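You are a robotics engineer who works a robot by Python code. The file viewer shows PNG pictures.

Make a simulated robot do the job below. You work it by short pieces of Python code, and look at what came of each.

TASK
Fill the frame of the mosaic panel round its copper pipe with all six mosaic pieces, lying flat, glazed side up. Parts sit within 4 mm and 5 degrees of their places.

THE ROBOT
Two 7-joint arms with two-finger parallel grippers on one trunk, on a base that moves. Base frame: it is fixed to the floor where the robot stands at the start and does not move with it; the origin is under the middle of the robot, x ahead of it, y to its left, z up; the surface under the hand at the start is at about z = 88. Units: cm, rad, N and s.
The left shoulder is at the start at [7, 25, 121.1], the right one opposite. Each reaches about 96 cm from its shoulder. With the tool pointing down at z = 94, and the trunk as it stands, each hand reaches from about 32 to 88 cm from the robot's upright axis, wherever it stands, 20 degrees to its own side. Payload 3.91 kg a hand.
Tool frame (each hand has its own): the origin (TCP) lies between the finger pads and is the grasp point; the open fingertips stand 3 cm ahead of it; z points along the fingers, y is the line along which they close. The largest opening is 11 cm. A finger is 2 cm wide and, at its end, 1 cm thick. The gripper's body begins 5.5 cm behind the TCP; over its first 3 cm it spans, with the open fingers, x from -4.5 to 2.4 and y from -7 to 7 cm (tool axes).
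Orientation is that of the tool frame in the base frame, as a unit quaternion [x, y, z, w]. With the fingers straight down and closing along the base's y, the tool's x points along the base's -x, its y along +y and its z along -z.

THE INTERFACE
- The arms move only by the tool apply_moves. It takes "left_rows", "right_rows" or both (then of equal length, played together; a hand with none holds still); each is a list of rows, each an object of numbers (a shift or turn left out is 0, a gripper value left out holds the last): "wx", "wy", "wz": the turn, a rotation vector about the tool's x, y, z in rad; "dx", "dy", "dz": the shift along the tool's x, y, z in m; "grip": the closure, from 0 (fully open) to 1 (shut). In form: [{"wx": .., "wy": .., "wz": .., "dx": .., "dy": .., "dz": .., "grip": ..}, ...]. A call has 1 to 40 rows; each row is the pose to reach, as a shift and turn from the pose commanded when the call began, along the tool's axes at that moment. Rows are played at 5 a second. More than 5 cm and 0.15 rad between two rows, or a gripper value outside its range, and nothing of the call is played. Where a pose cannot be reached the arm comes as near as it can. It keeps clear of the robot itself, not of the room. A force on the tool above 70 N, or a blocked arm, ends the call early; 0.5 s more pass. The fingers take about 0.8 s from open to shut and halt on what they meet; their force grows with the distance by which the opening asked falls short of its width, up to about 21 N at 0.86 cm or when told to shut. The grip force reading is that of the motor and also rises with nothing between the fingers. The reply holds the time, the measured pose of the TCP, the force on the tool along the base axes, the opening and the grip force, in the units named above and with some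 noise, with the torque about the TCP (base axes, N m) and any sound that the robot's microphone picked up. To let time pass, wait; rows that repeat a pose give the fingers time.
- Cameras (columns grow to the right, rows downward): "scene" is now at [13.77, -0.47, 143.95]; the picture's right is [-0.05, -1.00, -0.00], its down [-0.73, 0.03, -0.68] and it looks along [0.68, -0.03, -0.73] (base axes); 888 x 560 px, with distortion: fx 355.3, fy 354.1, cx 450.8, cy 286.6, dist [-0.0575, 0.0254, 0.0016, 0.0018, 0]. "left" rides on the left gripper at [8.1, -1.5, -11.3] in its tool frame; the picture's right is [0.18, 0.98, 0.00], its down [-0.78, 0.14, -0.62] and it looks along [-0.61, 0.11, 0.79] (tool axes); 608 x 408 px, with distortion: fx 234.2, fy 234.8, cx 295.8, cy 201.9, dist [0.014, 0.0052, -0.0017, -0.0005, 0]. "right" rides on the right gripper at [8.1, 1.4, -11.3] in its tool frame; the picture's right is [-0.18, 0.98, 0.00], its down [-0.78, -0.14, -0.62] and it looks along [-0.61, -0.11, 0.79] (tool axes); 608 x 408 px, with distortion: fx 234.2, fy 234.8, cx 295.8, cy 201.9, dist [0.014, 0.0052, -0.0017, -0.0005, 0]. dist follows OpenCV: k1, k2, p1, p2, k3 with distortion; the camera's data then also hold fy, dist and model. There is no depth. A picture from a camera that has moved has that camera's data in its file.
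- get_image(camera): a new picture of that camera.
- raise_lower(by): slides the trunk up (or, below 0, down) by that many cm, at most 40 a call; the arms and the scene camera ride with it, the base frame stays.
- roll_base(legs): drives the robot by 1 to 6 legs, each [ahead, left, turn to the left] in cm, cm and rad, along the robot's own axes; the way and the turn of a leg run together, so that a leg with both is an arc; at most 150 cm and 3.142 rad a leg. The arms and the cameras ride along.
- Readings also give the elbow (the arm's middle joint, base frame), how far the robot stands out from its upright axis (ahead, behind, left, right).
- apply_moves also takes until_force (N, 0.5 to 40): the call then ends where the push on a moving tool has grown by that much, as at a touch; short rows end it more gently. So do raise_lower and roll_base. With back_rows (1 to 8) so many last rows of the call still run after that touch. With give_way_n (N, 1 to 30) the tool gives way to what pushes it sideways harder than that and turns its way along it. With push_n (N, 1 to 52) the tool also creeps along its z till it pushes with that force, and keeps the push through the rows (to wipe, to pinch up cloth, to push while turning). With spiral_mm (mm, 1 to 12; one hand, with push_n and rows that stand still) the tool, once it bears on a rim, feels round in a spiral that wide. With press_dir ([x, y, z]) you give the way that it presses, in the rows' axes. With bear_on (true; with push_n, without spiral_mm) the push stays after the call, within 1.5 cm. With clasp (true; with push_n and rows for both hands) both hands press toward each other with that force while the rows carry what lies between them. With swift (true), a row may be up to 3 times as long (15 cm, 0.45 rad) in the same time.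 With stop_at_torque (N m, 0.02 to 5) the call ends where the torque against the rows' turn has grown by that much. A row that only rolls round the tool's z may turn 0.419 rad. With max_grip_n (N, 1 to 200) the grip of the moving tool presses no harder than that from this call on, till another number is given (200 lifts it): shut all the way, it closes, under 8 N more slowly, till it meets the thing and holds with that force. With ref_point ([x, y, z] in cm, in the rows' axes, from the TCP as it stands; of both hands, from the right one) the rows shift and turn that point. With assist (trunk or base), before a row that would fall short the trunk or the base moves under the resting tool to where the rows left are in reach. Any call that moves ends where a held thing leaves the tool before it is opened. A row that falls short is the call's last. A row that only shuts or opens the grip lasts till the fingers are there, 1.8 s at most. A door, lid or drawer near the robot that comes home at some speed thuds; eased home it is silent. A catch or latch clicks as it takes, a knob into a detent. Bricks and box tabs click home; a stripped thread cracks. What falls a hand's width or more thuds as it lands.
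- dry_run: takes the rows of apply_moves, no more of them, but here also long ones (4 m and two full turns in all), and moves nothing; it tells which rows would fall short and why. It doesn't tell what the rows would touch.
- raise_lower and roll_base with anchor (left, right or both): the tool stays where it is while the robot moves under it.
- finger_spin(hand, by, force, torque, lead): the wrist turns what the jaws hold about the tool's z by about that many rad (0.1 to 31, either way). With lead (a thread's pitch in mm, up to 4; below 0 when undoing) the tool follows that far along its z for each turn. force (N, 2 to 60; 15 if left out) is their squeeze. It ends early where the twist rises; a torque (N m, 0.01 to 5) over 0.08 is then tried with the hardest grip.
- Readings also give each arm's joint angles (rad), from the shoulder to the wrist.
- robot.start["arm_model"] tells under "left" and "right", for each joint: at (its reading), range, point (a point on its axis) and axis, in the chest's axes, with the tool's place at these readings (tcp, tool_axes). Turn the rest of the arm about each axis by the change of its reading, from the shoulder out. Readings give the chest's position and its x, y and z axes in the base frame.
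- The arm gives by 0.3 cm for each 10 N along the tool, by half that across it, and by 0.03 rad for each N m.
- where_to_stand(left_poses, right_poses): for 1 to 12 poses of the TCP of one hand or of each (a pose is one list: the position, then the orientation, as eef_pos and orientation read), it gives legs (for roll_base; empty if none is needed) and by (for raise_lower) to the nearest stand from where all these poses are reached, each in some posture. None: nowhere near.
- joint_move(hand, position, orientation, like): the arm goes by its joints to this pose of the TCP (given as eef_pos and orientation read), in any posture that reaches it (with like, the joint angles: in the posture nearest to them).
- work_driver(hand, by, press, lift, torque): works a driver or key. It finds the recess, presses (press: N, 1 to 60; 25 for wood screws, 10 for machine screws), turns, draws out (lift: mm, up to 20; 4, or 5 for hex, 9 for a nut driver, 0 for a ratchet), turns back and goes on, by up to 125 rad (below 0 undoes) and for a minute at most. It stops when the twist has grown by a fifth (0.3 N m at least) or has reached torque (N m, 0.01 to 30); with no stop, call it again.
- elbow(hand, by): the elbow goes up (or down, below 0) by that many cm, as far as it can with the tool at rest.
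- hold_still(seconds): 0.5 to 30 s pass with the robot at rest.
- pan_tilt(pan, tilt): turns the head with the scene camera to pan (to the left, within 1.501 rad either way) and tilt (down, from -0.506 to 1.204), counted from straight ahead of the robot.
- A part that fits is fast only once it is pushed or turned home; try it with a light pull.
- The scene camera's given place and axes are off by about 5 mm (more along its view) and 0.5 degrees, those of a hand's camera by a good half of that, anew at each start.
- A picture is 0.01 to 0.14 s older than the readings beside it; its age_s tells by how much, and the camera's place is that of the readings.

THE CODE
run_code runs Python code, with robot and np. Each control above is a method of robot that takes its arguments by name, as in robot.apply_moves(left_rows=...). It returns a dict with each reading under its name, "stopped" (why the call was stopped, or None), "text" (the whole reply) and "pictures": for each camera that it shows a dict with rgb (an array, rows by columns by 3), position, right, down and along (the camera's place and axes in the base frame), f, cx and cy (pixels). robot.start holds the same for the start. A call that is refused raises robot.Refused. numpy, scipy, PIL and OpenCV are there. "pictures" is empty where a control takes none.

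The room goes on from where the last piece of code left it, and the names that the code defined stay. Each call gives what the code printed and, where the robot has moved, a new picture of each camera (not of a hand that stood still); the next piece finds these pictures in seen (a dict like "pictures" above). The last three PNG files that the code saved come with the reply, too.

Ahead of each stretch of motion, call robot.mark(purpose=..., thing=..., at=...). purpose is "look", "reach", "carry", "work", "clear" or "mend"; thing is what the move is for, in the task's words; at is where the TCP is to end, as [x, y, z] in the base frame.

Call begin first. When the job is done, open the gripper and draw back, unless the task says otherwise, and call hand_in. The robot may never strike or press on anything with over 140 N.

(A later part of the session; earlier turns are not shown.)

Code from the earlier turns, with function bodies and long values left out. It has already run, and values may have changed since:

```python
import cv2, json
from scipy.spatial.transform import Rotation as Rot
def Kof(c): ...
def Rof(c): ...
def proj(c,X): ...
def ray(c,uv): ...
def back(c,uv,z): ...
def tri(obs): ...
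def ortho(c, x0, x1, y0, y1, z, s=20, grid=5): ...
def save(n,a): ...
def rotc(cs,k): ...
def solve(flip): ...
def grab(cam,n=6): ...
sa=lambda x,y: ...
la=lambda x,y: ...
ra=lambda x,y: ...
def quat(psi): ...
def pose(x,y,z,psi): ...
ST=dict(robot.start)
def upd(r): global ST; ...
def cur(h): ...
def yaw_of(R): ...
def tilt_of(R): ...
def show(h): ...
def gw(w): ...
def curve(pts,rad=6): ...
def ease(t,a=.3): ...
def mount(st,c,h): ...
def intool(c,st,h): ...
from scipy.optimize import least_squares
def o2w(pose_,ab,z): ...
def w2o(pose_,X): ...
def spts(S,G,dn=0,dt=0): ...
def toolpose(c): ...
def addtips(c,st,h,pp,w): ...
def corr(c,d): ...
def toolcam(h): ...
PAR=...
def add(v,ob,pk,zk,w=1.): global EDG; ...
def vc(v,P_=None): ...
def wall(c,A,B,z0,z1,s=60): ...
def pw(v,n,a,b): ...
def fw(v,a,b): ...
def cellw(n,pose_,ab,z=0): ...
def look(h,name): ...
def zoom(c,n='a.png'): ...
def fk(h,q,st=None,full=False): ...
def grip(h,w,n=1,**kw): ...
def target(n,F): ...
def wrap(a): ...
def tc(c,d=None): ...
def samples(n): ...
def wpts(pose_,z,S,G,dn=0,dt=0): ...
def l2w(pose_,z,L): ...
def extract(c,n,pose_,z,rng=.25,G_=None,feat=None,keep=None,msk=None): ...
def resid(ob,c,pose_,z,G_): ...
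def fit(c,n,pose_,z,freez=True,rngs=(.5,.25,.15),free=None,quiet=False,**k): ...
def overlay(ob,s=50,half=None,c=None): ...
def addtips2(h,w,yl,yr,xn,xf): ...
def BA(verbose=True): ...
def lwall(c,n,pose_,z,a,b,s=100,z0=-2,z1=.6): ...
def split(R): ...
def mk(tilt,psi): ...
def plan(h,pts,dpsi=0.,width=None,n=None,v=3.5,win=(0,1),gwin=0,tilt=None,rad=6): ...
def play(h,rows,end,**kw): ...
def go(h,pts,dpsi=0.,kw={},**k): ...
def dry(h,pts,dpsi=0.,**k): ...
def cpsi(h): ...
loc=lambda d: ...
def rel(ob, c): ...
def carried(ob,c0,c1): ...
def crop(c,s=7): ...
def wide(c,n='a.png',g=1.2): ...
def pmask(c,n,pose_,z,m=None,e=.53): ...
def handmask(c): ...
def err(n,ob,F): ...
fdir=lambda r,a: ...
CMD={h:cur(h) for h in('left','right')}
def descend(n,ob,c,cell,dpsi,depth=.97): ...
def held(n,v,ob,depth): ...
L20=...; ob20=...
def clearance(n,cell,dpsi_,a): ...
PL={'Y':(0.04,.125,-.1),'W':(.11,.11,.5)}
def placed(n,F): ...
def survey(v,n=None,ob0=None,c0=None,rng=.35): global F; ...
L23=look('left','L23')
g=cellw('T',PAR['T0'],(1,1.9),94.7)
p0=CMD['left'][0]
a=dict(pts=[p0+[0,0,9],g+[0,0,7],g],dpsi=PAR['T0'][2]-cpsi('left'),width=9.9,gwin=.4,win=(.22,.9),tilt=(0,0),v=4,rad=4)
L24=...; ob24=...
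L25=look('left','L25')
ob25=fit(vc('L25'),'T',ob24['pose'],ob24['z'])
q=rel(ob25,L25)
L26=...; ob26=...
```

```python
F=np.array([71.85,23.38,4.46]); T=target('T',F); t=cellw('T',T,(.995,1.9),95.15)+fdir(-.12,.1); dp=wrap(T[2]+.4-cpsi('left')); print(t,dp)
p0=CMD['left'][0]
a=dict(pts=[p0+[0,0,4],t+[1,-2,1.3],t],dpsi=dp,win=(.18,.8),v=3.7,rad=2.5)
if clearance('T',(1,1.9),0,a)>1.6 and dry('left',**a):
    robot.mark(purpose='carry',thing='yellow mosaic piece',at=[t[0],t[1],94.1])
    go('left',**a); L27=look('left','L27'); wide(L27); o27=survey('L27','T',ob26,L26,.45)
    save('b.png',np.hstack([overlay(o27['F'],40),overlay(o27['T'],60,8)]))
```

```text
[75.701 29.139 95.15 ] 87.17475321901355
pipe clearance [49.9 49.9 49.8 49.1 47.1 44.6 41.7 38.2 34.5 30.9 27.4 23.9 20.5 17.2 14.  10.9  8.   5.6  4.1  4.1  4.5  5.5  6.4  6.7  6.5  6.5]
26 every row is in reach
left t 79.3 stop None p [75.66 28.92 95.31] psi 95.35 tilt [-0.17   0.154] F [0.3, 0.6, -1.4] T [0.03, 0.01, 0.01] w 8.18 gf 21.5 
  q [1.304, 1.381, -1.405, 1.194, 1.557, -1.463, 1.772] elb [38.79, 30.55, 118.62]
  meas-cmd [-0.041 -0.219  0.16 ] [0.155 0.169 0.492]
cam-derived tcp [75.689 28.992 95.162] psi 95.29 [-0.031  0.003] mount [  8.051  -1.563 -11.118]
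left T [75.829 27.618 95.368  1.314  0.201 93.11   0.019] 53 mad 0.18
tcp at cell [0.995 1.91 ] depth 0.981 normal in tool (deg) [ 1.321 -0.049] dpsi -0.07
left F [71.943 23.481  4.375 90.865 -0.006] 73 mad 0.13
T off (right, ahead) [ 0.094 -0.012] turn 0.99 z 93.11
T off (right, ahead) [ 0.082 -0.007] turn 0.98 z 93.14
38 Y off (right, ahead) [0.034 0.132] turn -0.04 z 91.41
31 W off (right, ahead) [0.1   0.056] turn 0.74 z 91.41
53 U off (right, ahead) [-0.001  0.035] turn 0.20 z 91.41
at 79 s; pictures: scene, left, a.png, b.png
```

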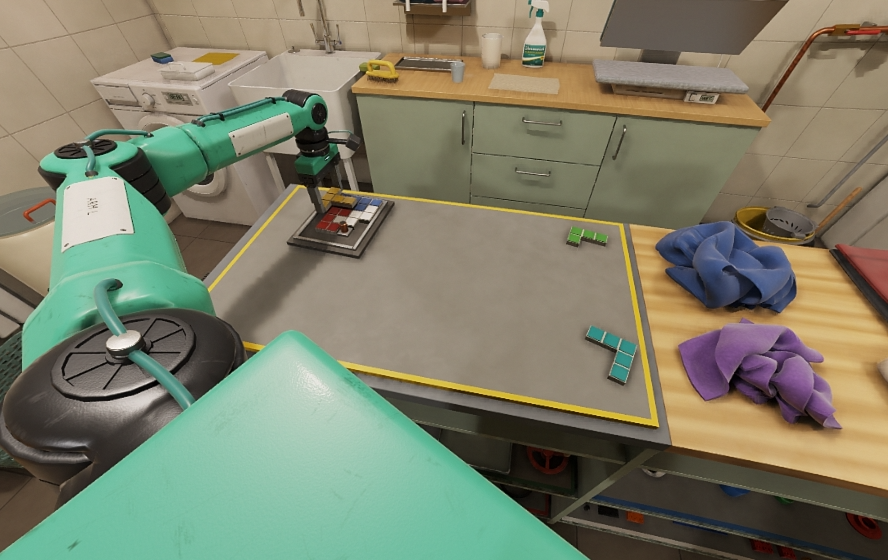

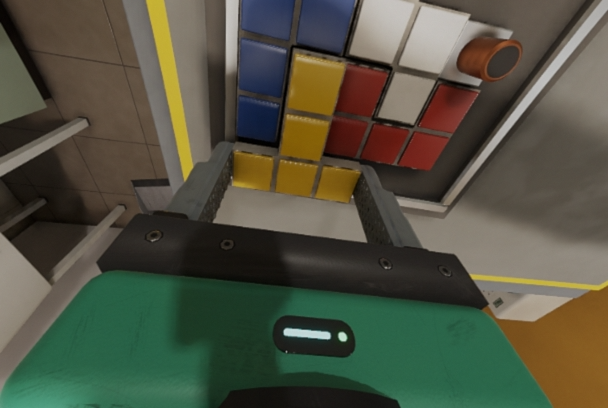

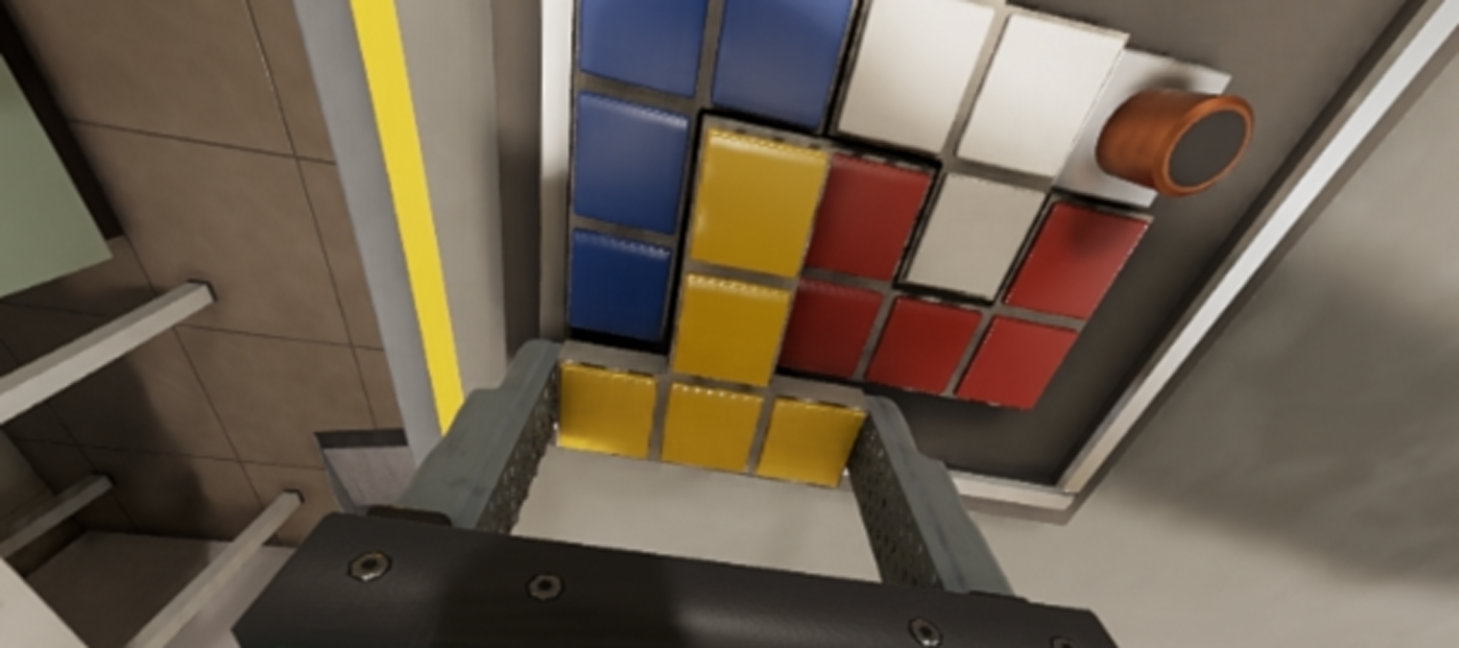

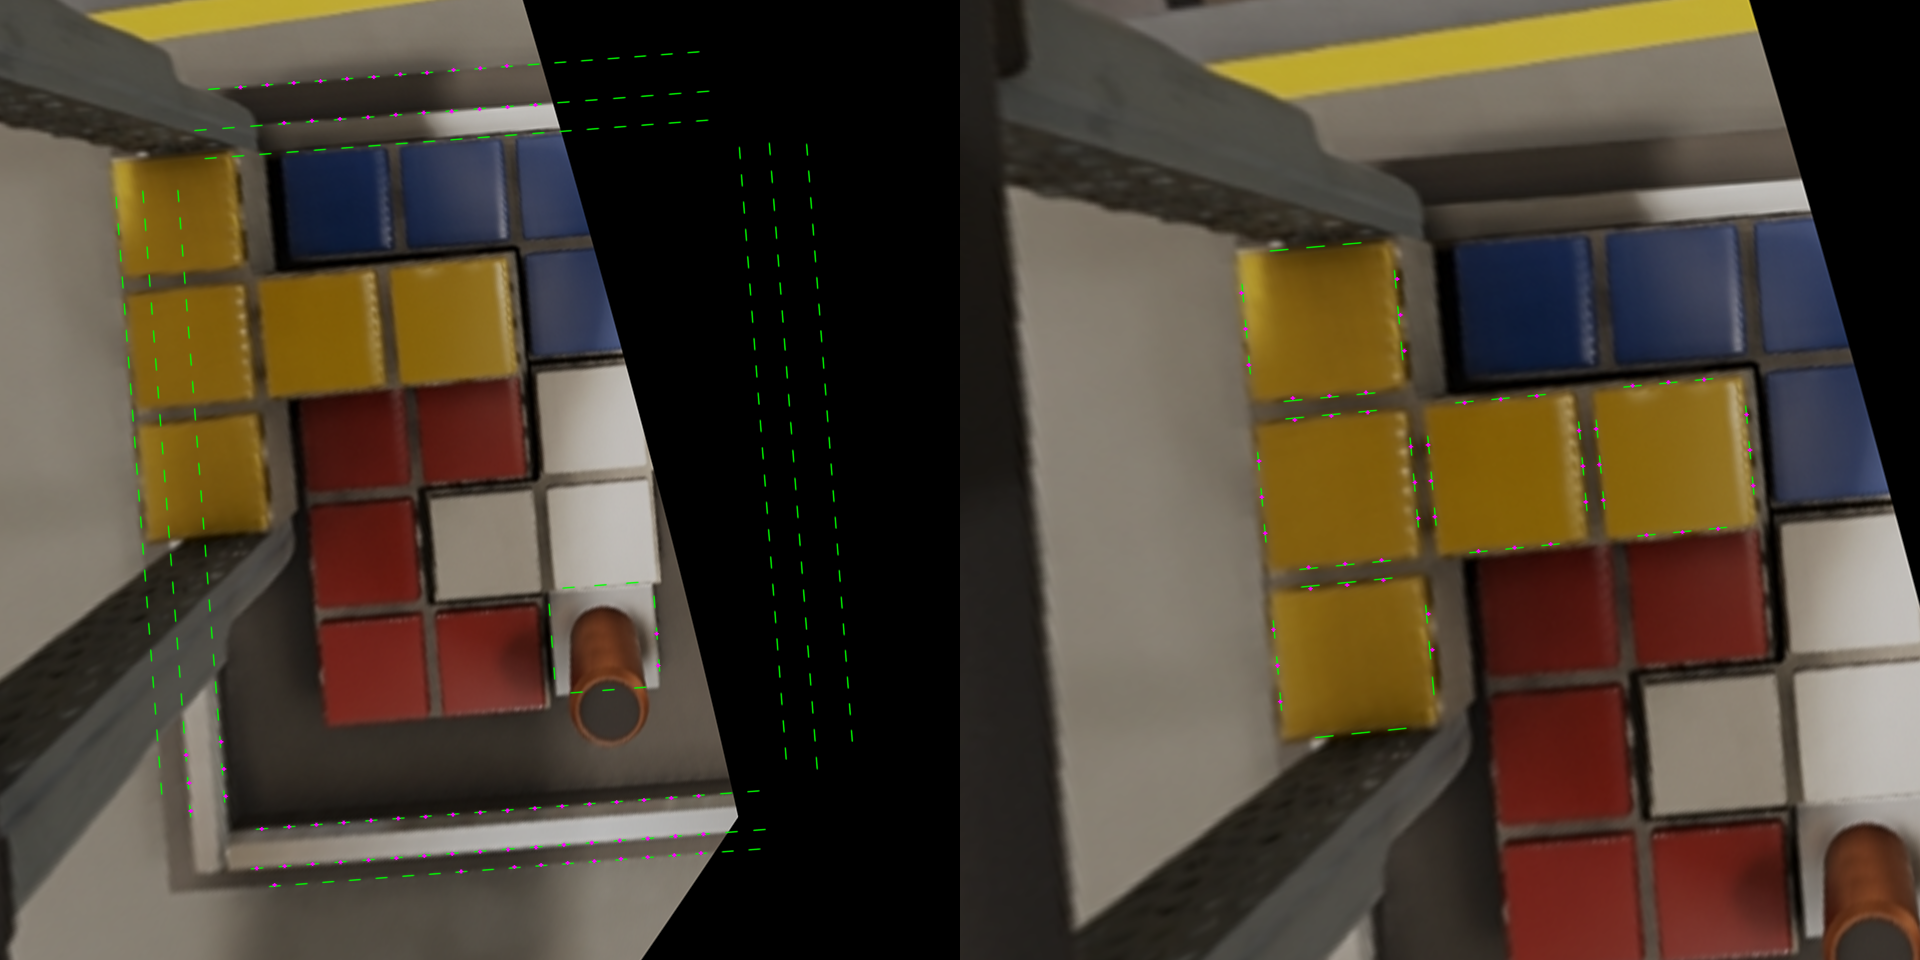

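```python
go('left',[CMD['left'][0]+fdir(-.21,.11)+[0,0,-.22]],-.9,n=3)
L28=look('left','L28'); wide(L28); o28=survey('L28','T',ob26,L26)
```

```text
left t 80.1 stop None p [75.73 29.11 94.86] psi 94.21 tilt [-0.324 -0.012] F [0.8, -0.5, -1.2] T [0.03, 0.0, -0.02] w 8.18 gf 20.9 
  q [1.3, 1.377, -1.405, 1.183, 1.559, -1.461, 1.745] elb [38.84, 30.68, 118.06]
  meas-cmd [-0.065 -0.247 -0.07 ] [-0.011  0.324  0.252]
cam-derived tcp [75.621 29.114 95.074] psi 94.22 [-0.27  -0.045] mount [  8.13   -1.442 -11.46 ]
left T [75.725 27.735 94.269  1.291  0.241 93.023  0.019] 53 mad 0.16
tcp at cell [0.998 1.91 ] depth 0.981 normal in tool (deg) [1.33  0.127] dpsi -0.05
left F [71.786 23.462  4.289 90.997 -0.008] 72 mad 0.12
T off (right, ahead) [-0.046  0.046] turn -0.02 z 93.02
T off (right, ahead) [-0.058  0.053] turn -0.01 z 93.06
37 Y off (right, ahead) [0.048 0.141] turn -0.09 z 91.55
28 W off (right, ahead) [0.105 0.069] turn 0.68 z 91.55
54 U off (right, ahead) [0.009 0.045] turn 0.16 z 91.55
at 80 s; pictures: scene, a.png
```

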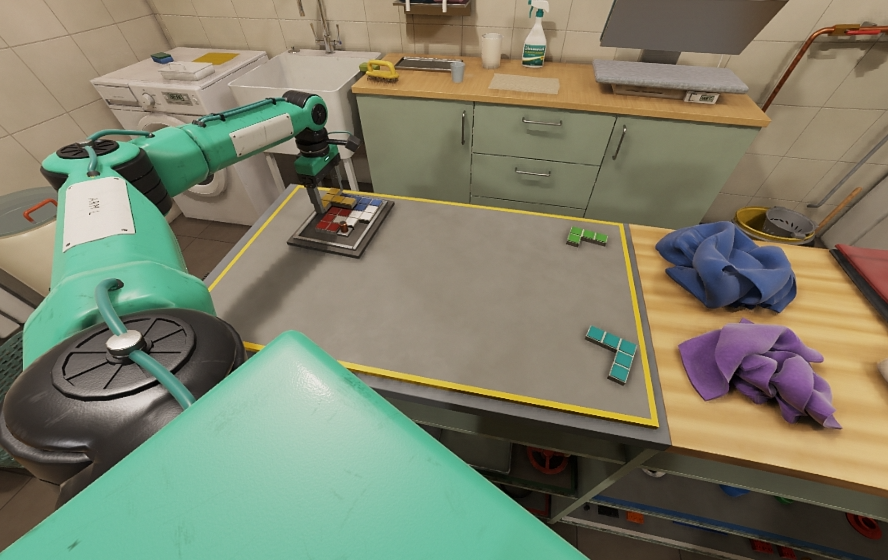

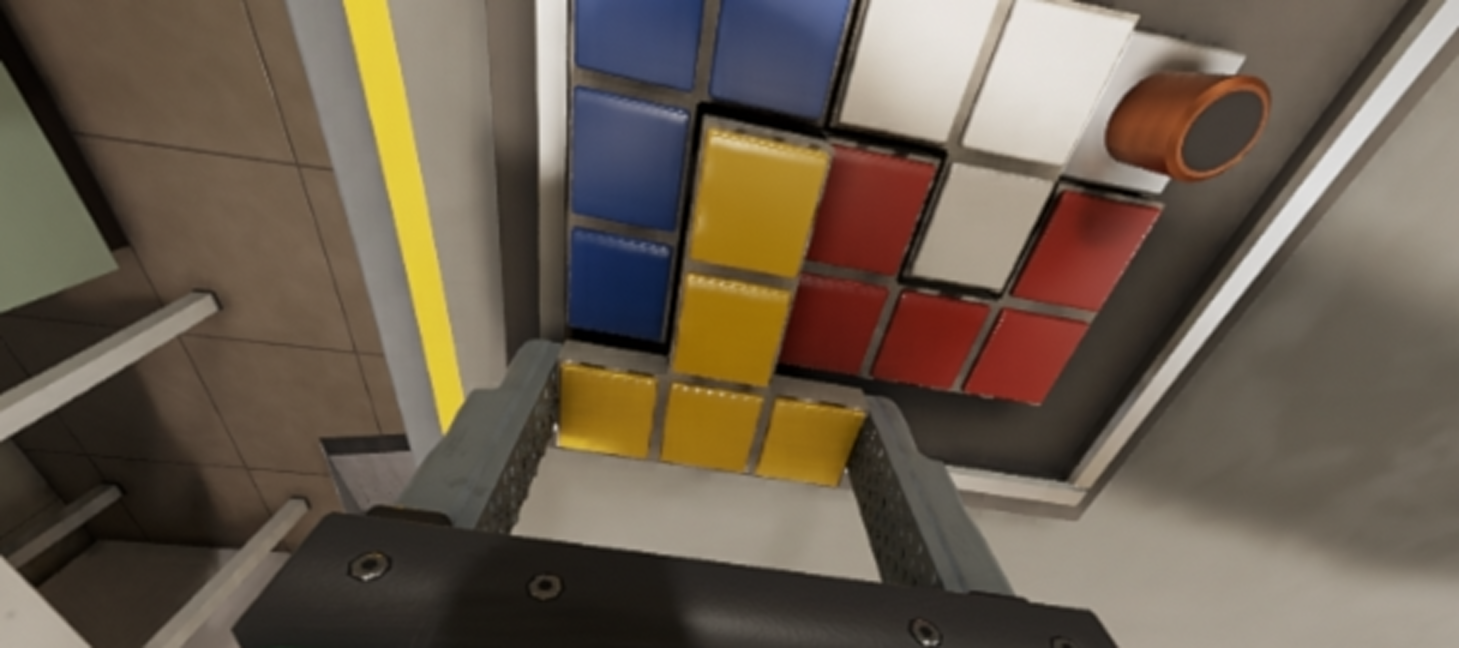

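```python
go('left',[CMD['left'][0]+fdir(-.03,.02)+[0,0,-1.0]],n=7,kw=dict(until_force=3.5))
L29=look('left','L29'); wide(L29); o29=survey('L29','T',ob26,L26)
```

```text
left t 81.6 stop None p [75.67 29.19 94.15] psi 94.13 tilt [-0.162 -0.006] F [1.2, -0.4, 0.6] T [0.0, -0.1, -0.02] w 8.18 gf 21.2 
  q [1.281, 1.372, -1.407, 1.175, 1.564, -1.438, 1.74] elb [38.82, 30.63, 118.5]
  meas-cmd [-0.143 -0.198  0.22 ] [-0.006  0.162  0.174]
cam-derived tcp [75.787 29.198 94.105] psi 94.25 [-0.121 -0.07 ] mount [  8.134  -1.686 -11.206]
left T [75.896 27.818 94.253  1.303  0.038 92.06   0.02 ] 53 mad 0.18
tcp at cell [0.999 1.911] depth 0.988 normal in tool (deg) [1.364 0.185] dpsi -0.01
left F [71.907 23.418  4.37  90.926 -0.009] 85 mad 0.11
T off (right, ahead) [-0.162  0.111] turn -0.12 z 92.06
T off (right, ahead) [-0.175  0.118] turn -0.07 z 92.09
32 Y off (right, ahead) [0.04  0.141] turn 0.03 z 91.48
27 W off (right, ahead) [0.097 0.082] turn 0.68 z 91.48
51 U off (right, ahead) [0.007 0.056] turn 0.16 z 91.48
at 82 s; pictures: scene, left, a.png
```

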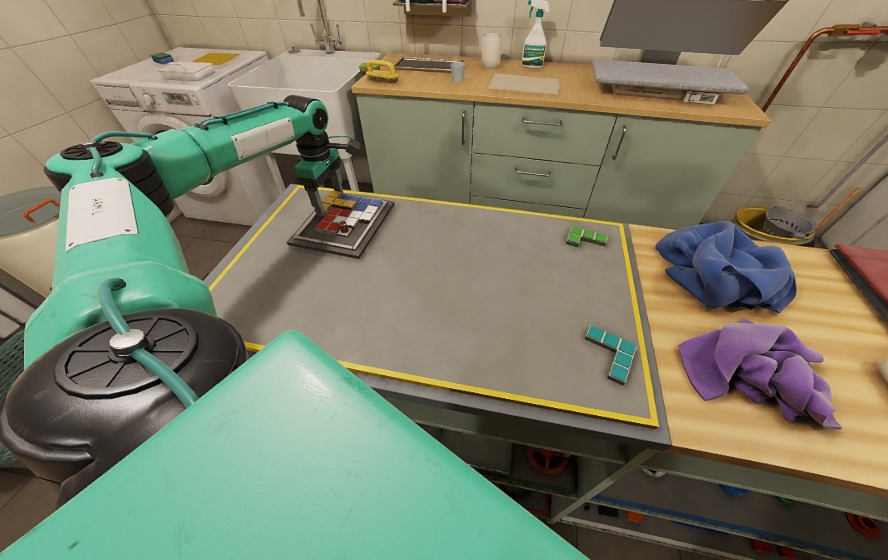

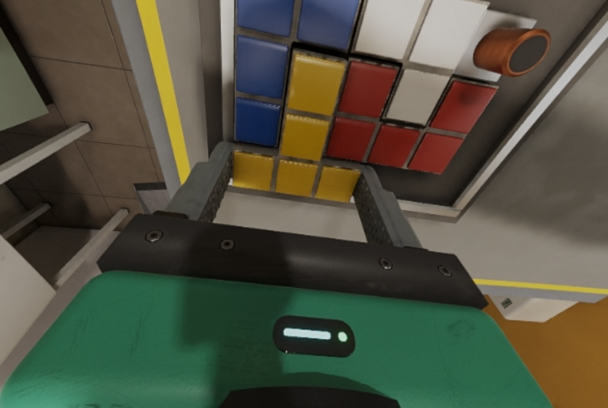

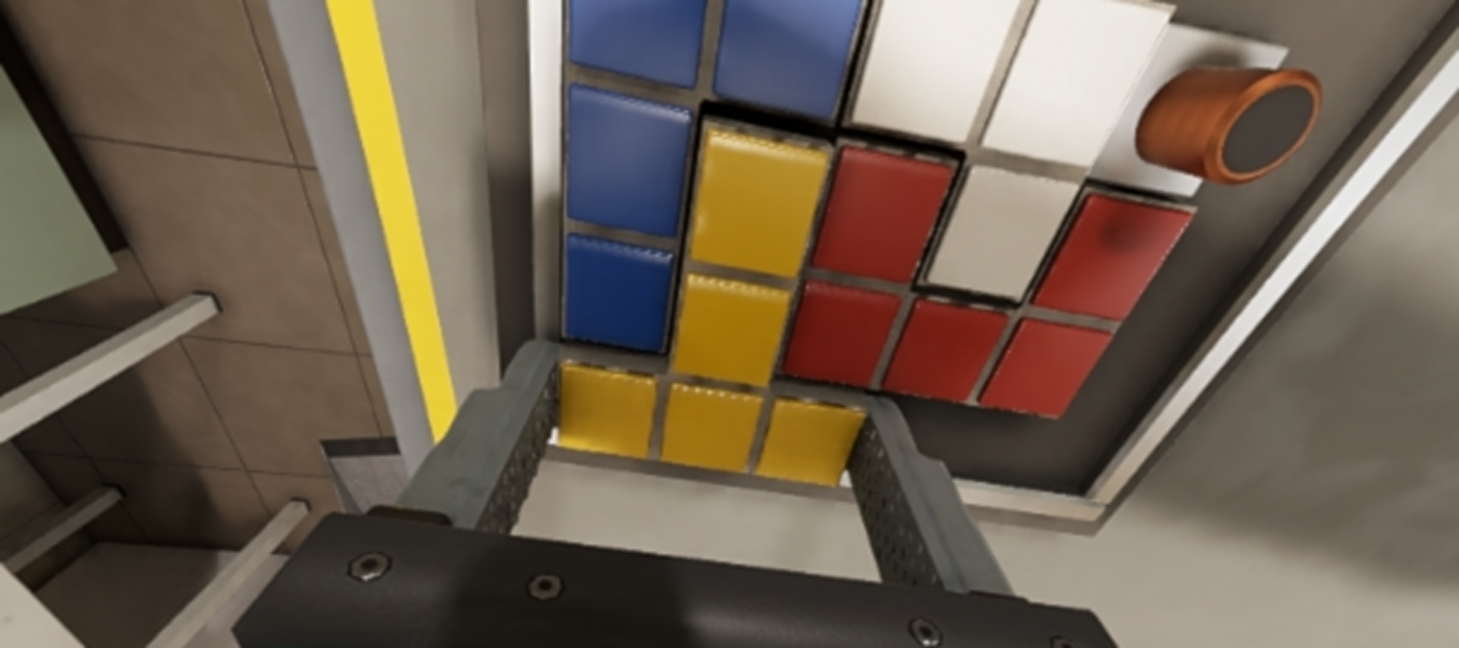

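```python
robot.mark(purpose='clear',thing='yellow mosaic piece',at=(CMD['left'][0]+[0,0,7]).tolist())
grip('left',9.2); PL['T']=(-.15,.11,0)
L30=look('left','L30'); wide(L30); o30=survey('L30')
fit(vc('L30'),'T',np.r_[o30['T']['pose'],0,0],o30['T']['z'],rngs=(.2,.15));
```

```text
left t 82.2 stop None p [75.66 29.16 93.97] psi 94.13 tilt [ 0. -0.] F [-1.3, 0.0, 3.4] T [-0.01, -0.11, -0.01] w 9.17 gf 0.0 
  q [1.279, 1.377, -1.407, 1.18, 1.564, -1.433, 1.742] elb [38.65, 30.6, 118.56]
cam-derived tcp [75.56  29.236 94.124] psi 94.27 [ 0.068 -0.024] mount [  8.057  -1.473 -11.4  ]
left F [71.804 23.459  4.415 90.965 -0.011] 89 mad 0.11
35 Y off (right, ahead) [0.054 0.14 ] turn 0.04 z 91.51
27 W off (right, ahead) [0.105 0.082] turn 0.64 z 91.51
60 U off (right, ahead) [0.015 0.057] turn 0.16 z 91.51
60 T off (right, ahead) [-0.033  0.03 ] turn 0.29 z 91.51
left T [75.714 27.742 94.662  0.402  0.113 91.476  0.013] 60 mad 0.14
at 82 s; pictures: scene, left, a.png
```

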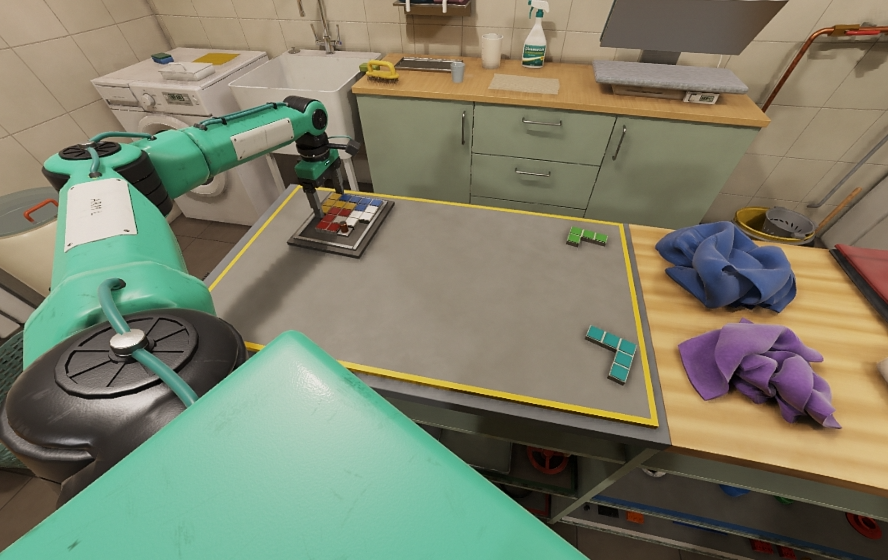

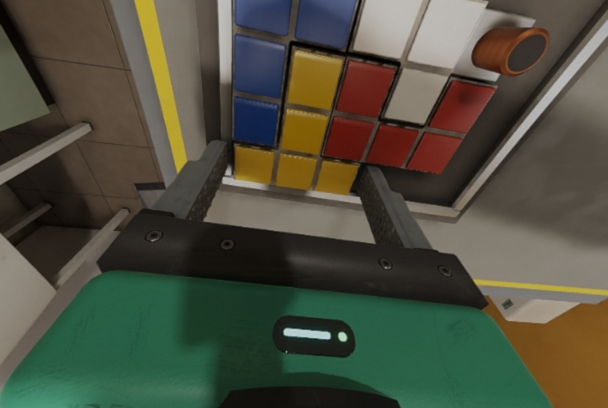

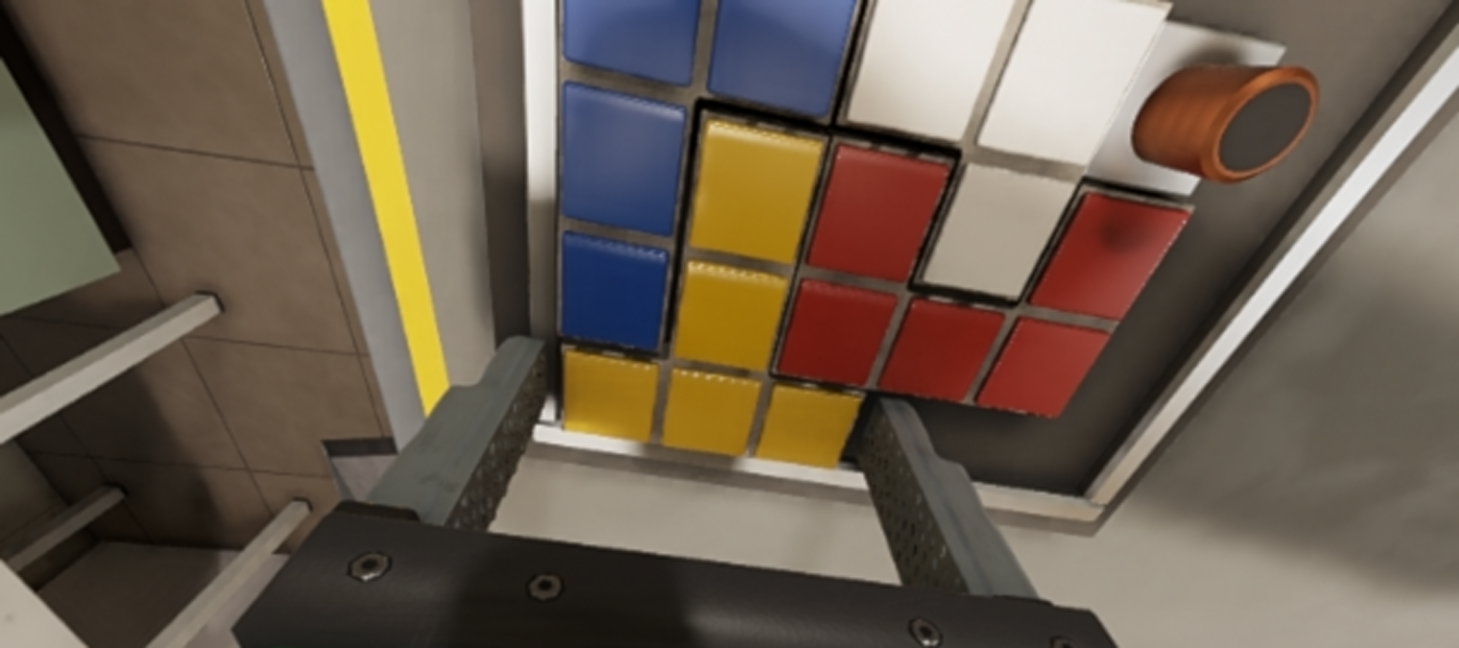

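```python
PL['T']=(-.03,.03,.3); PL['U']=(.01,.055,.15); PL['W']=(.1,.08,.65); PL['Y']=(.045,.14,0)
print(fit(vc('S6'),'V',PAR['V0'],90.3,freez=False)['pose'],PAR['V0'])
print(back(vc('S6'),[(678,350),(700,385),(745,322),(790,340)],89))
g=cellw('V',PAR['V0'],(1.92,1),94.7); p0=CMD['left'][0]; print(g)
a=dict(pts=[p0+[0,0,9.5],g+[0,0,7],g],dpsi=PAR['V0'][2]+90-cpsi('left'),width=9.9,gwin=.4,win=(.22,.9),tilt=(0,0),v=4,rad=4)
dry('left',**a)
for extra in (4,10,20): dry('left',**{**a,'dpsi':a['dpsi']+extra,'pts':a['pts'][:2]+[g-[0,0,2.5]]})
```

```text
scene V [ 56.666 -39.861 -11.281  90.3    -0.044] 60 mad 0.14
[ 56.666 -39.861 -11.281] [ 56.593 -39.916 -11.587]
[[ 61.528 -51.169  89.   ]
 [ 55.528 -54.299  89.   ]
 [ 72.508 -63.746  89.   ]
 [ 70.778 -70.85   89.   ]]
[ 55.203 -41.118  94.7  ]
32 every row is in reach
32 every row is in reach
32 every row is in reach
32 left hand would fall short: row 29, 30, 31, 32 (row 29: joint 3, 7 at its end (1 is at the shoulder); short by 1.6 cm and 0.017 rad; another posture of the arm reaches the last pose; with assist the robot looks for a place from which the rows are in reach)
at 82 s; pictures: scene
```

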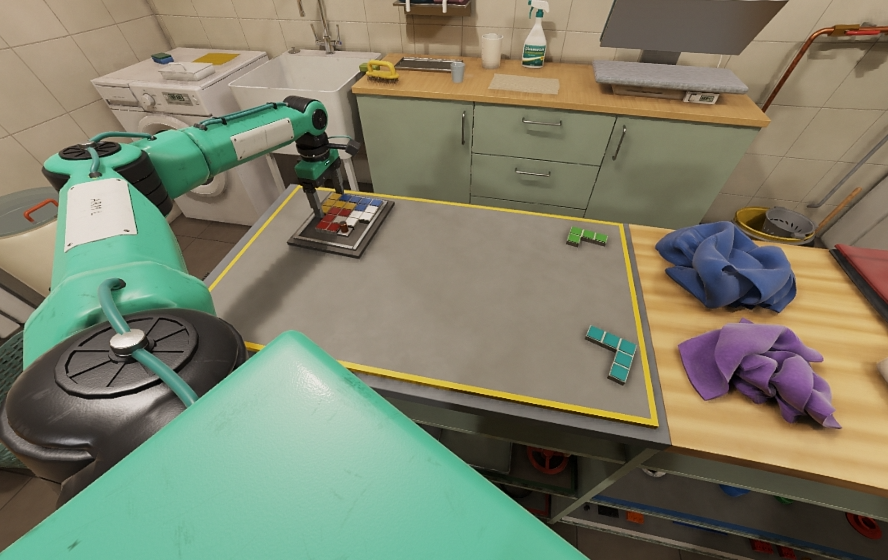

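```python
robot.mark(purpose='reach',thing='teal mosaic piece',at=[g[0],g[1],92.3])
go('left',**a); L31=look('left','L31'); zoom(L31)
ob31=fit(vc('L31'),'V',PAR['V0'],90.3); rel(ob31,L31); save('b.png',overlay(ob31,60))
```

```text
left t 89.8 stop None p [ 55.35 -41.4   94.65] psi 78.80 tilt [-0.041  0.411] F [0.4, -0.4, -0.2] T [-0.01, 0.0, 0.04] w 9.91 gf 0.2 
  q [1.112, 0.272, -1.199, 1.73, 1.154, -1.859, 2.986] elb [54.69, -5.26, 104.19]
  meas-cmd [ 0.147 -0.282 -0.05 ] [0.411 0.04  0.392]
cam-derived tcp [ 55.483 -41.252  94.622] psi 78.87 [-0.046  0.359] mount [  7.967  -1.671 -11.219]
left V [ 56.65  -39.74  -11.368  90.302   0.01 ] 60 mad 0.16
tcp at cell [2.012 1.098] depth -1.321 normal in tool (deg) [-0.344  0.115] dpsi 90.24
at 90 s; pictures: scene, left, a.png, b.png
```

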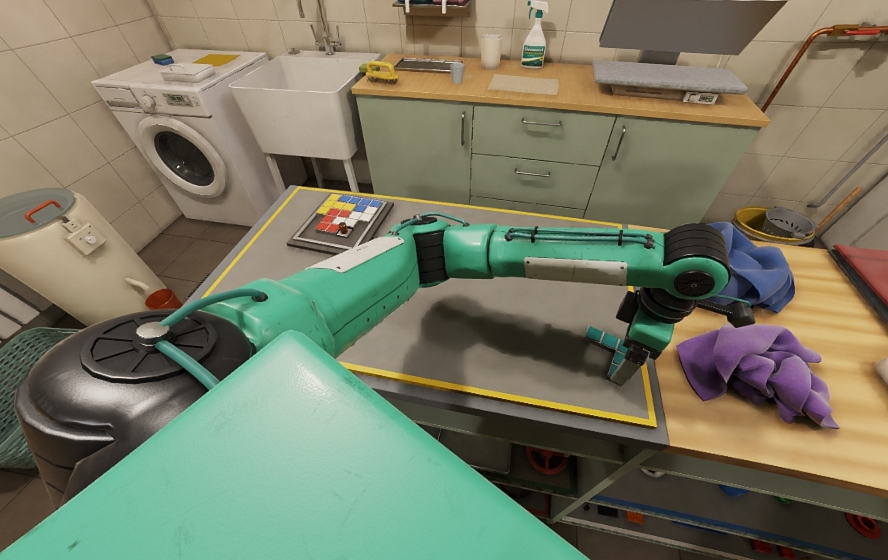

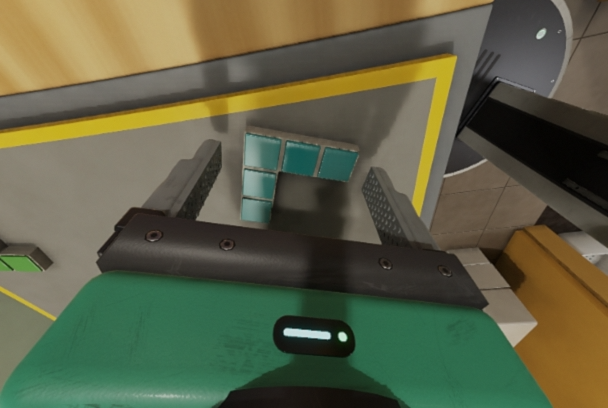

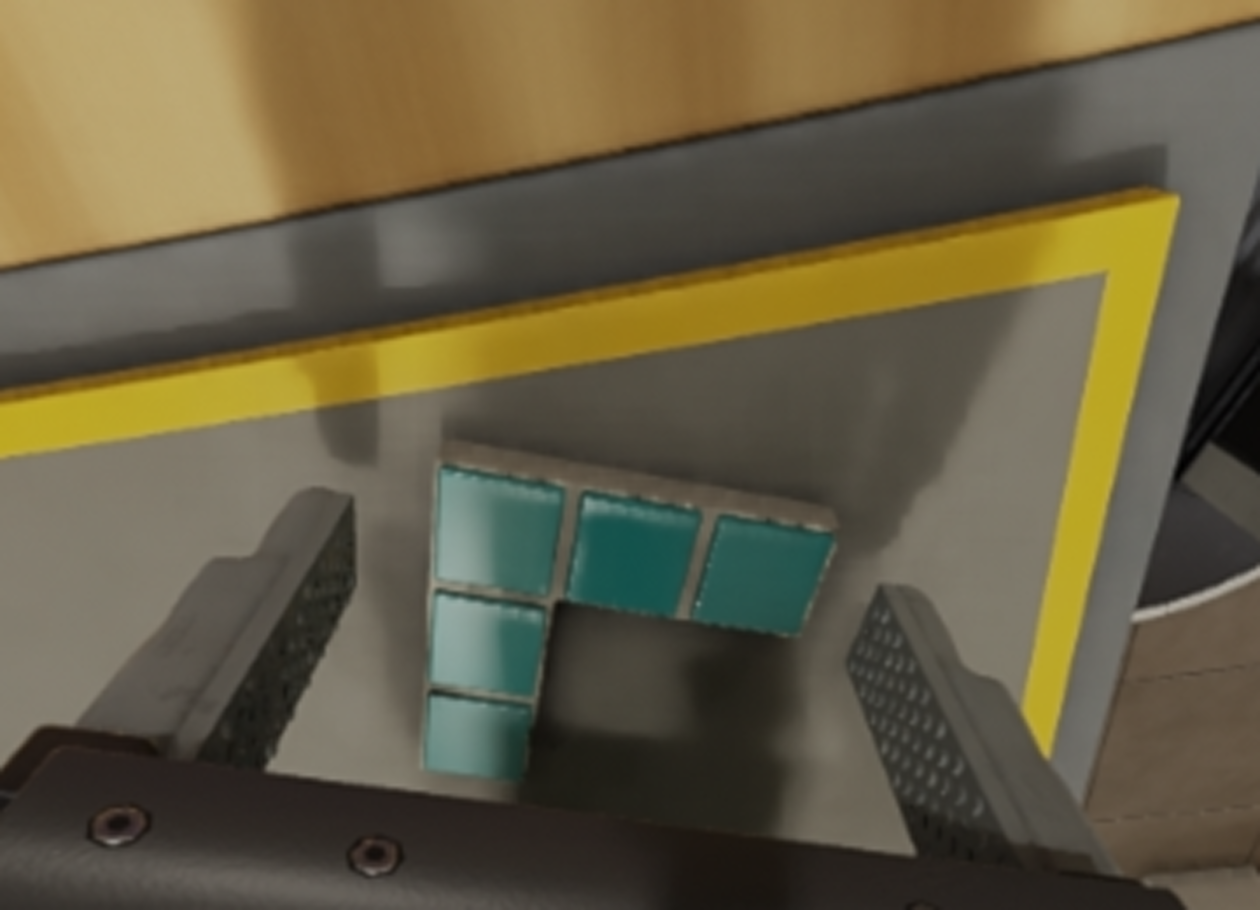

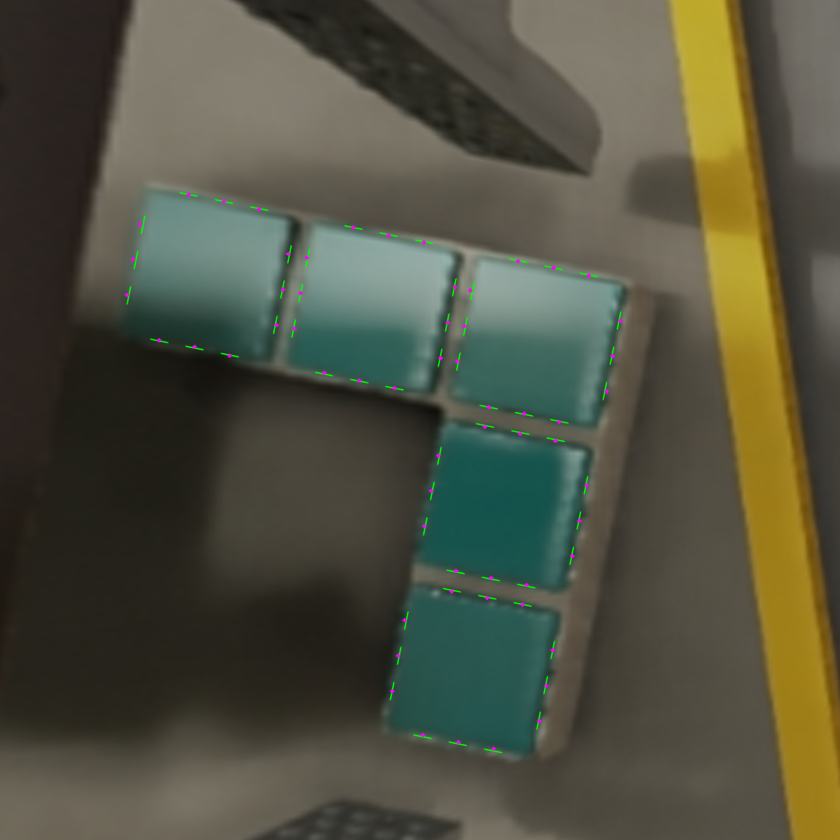

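```python
q0=np.array(ST['left_joint angles']); pa,Ra_,pts=fk('left',q0,full=True); print(pts[3])
d=cellw('V',ob31['pose'],(1.92,1),ob31['z']+2)-toolpose(L31)[0]
for q7 in (2.986,2.96,2.93):
    def f(x):
        p,R=fk('left',np.r_[x,q7]); return np.r_[p-pa-d,20*(R*(Rot.from_euler('z',-.24,degrees=True)*Ra_).inv()).as_rotvec()]
    x=least_squares(f,q0[:6]).x; print(q7,x,fk('left',np.r_[x,q7],full=True)[2][3])
```

```text
[ 54.624  -5.589 104.273]
2.986 [ 1.108  0.293 -1.254  1.73   1.149 -1.8  ] [ 54.577  -4.777 104.104]
2.96 [ 1.055  0.274 -1.189  1.73   1.097 -1.852] [ 53.674  -5.207 102.304]
2.93 [ 1.002  0.252 -1.124  1.73   1.042 -1.904] [ 52.662  -5.753 100.537]
at 90 s; pictures: none, as the robot has not moved
```

```python
descend('V',ob31,L31,(1.92,1),89.8,1.0)
L32=look('left','L32'); ob32=fit(vc('L32'),'V',ob31['pose'],ob31['z']); q=rel(ob32,L32)
if 3-q[2]>.86:
    grip('left',7.0)
    L33=look('left','L33'); ob33=fit(vc('L33'),'V',ob32['pose'],ob32['z']); rel(ob33,L33); zoom(L33)
```

```text
d [-0.219  0.305 -2.321]
left t 91.6 stop None p [ 55.08 -41.07  92.34] psi 78.39 tilt [0. 0.] F [0.8, 0.0, 0.6] T [0.05, 0.01, -0.02] w 9.91 gf 0.0 
  q [1.077, 0.284, -1.218, 1.731, 1.117, -1.822, 2.969] elb [53.9, -4.93, 103.28]
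  meas-cmd [ 0.096 -0.257 -0.039] [0.    0.    0.421]
cam-derived tcp [ 55.05  -40.993  92.368] psi 78.31 [0.087 0.052] mount [  8.096  -1.489 -11.26 ]
left V [ 56.425 -39.765 -11.366  90.41    0.009] 51 mad 0.24
tcp at cell [1.927 1.005] depth 1.043 normal in tool (deg) [-0.068 -0.074] dpsi 89.68
left t 92.1 stop None p [ 55.06 -41.09  92.31] psi 78.39 tilt [-0.072  0.089] F [0.5, -0.3, 0.7] T [-0.03, -0.02, -0.03] w 8.23 gf 21.0 
  q [1.077, 0.286, -1.218, 1.733, 1.119, -1.824, 2.969] elb [53.9, -4.93, 103.28]
cam-derived tcp [ 55.056 -40.927  92.369] psi 78.32 [0.02  0.134] mount [  8.005  -1.497 -11.292]
left V [ 56.45  -39.787 -11.293  90.476   0.013] 43 mad 0.18
tcp at cell [1.897 0.991] depth 1.107 normal in tool (deg) [-0.135  0.007] dpsi 89.62
at 92 s; pictures: scene, left, a.png
```

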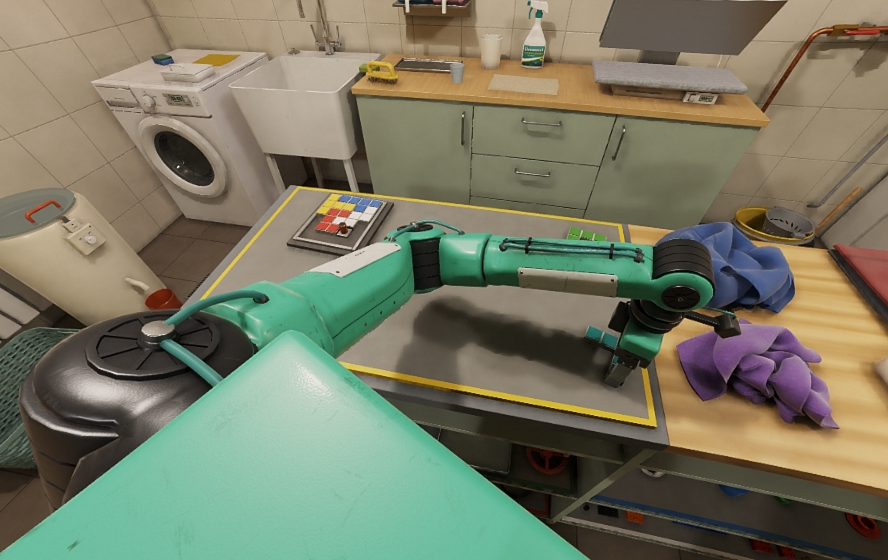

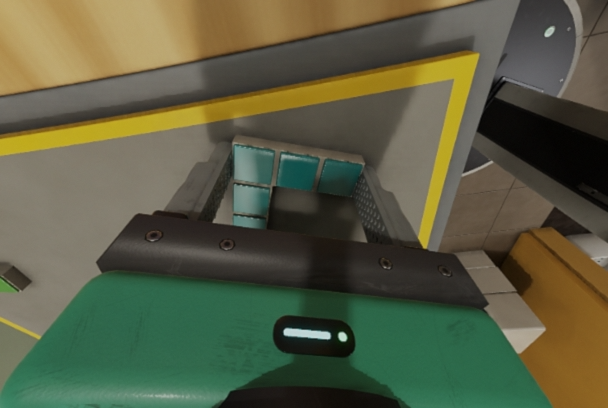

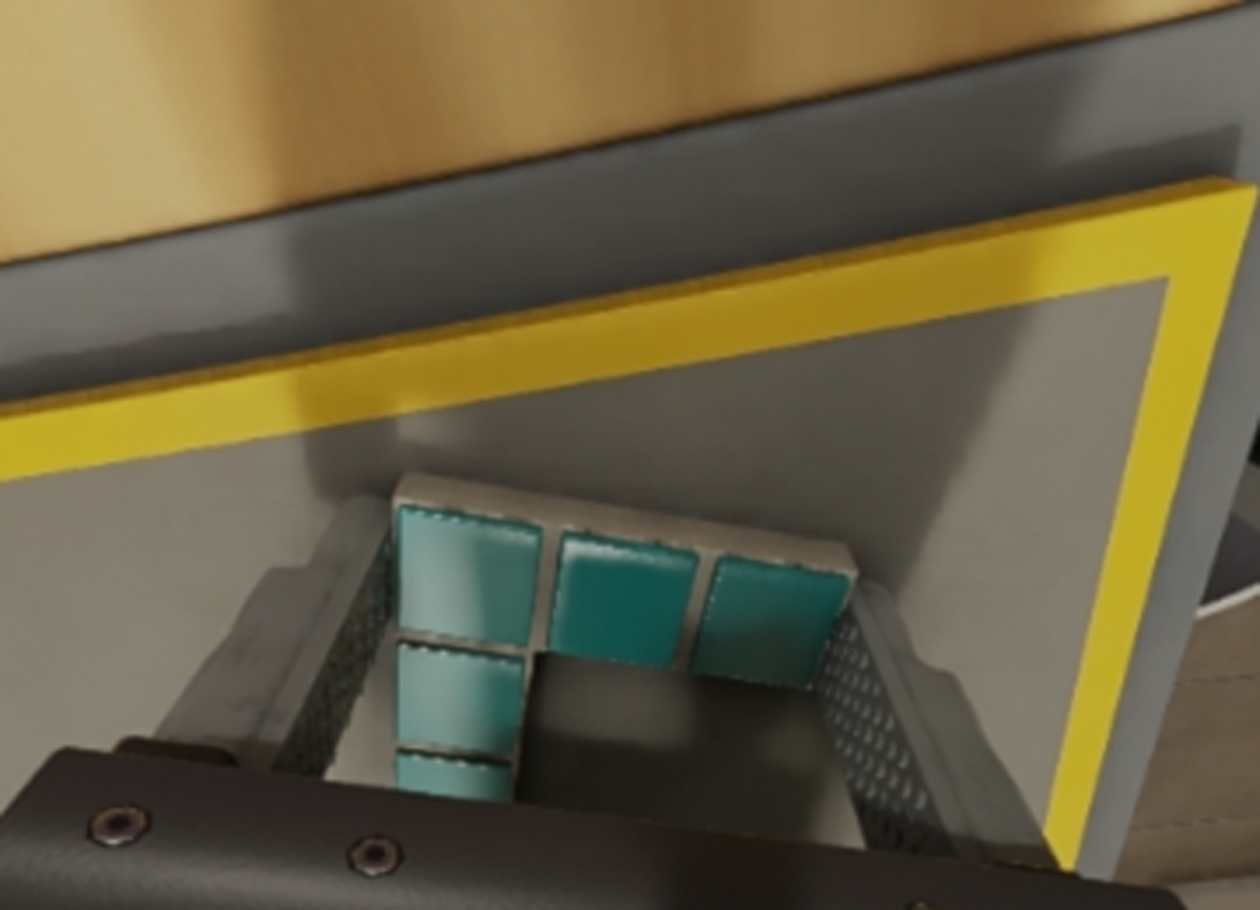

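```python
F=np.array([71.9,23.42,4.42]); T=target('V',F); t=cellw('V',T,(1.91,1),95.05)+fdir(.15,-.15)+[-.05,.15,0]; dp=wrap(T[2]+89.8-cpsi('left')); print(t,dp)
p0=CMD['left'][0]
a=dict(pts=[p0+[0,0,4],t+fdir(2,-1.5)+[0,0,1.2],t],dpsi=dp,win=(.12,.75),v=3.7,rad=2.5)
if clearance('V',(1.91,1),89.8,a)>.5 and dry('left',**a):
    robot.mark(purpose='carry',thing='teal mosaic piece',at=[t[0],t[1],94.1])
    go('left',**a); L34=look('left','L34'); wide(L34); o34=survey('L34','V',ob33,L33,.45)
    save('b.png',np.hstack([overlay(o34['F'],40),overlay(o34['V'],60,8)]))
```

```text
[65.198 20.096 95.05 ] -73.7521615101382
pipe clearance [54.9 54.9 54.9 54.2 52.4 50.  47.3 44.2 41.  37.9 34.8 31.8 28.6 24.9 21.2 17.5 13.9 10.4  7.2  4.7  3.1  2.5  1.8  1.3  0.8  0.6]
26 every row is in reach
left t 98.4 stop None p [65.09 19.91 95.06] psi 4.13 tilt [-0.229 -0.008] F [-0.6, 0.4, -1.0] T [0.04, 0.02, 0.0] w 8.23 gf 21.3 
  q [0.949, 1.587, -1.133, 1.744, 1.548, -1.391, 0.534] elb [31.62, 34.33, 121.12]
  meas-cmd [-0.108 -0.186  0.01 ] [-0.008  0.229 -0.092]
cam-derived tcp [65.19  19.809 95.187] psi 4.30 [-0.358 -0.088] mount [  8.027  -1.678 -11.388]
left V [ 66.768  18.796 -85.507  -0.26   -0.807  93.135  -0.   ] 42 mad 0.14
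tcp at cell [1.923 0.999] depth 0.921 normal in tool (deg) [1.149 0.258] dpsi 89.81
left F [72.996 26.493  4.374 87.358 -0.077] 38 mad 0.03
V off (right, ahead) [ 3.279 -1.475] turn 0.12 z 93.13
V off (right, ahead) [ 3.287 -1.591] turn 0.31 z 93.28
0 Y off (right, ahead) [0.045 0.14 ] turn 0.00 z 87.91
12 W off (right, ahead) [ 0.165 -0.16 ] turn -5.02 z 87.91
8 U off (right, ahead) [ 0.69  -0.504] turn 15.09 z 87.91
0 T off (right, ahead) [-0.03  0.03] turn 0.30 z 87.91
at 98 s; pictures: scene, left, a.png, b.png
```

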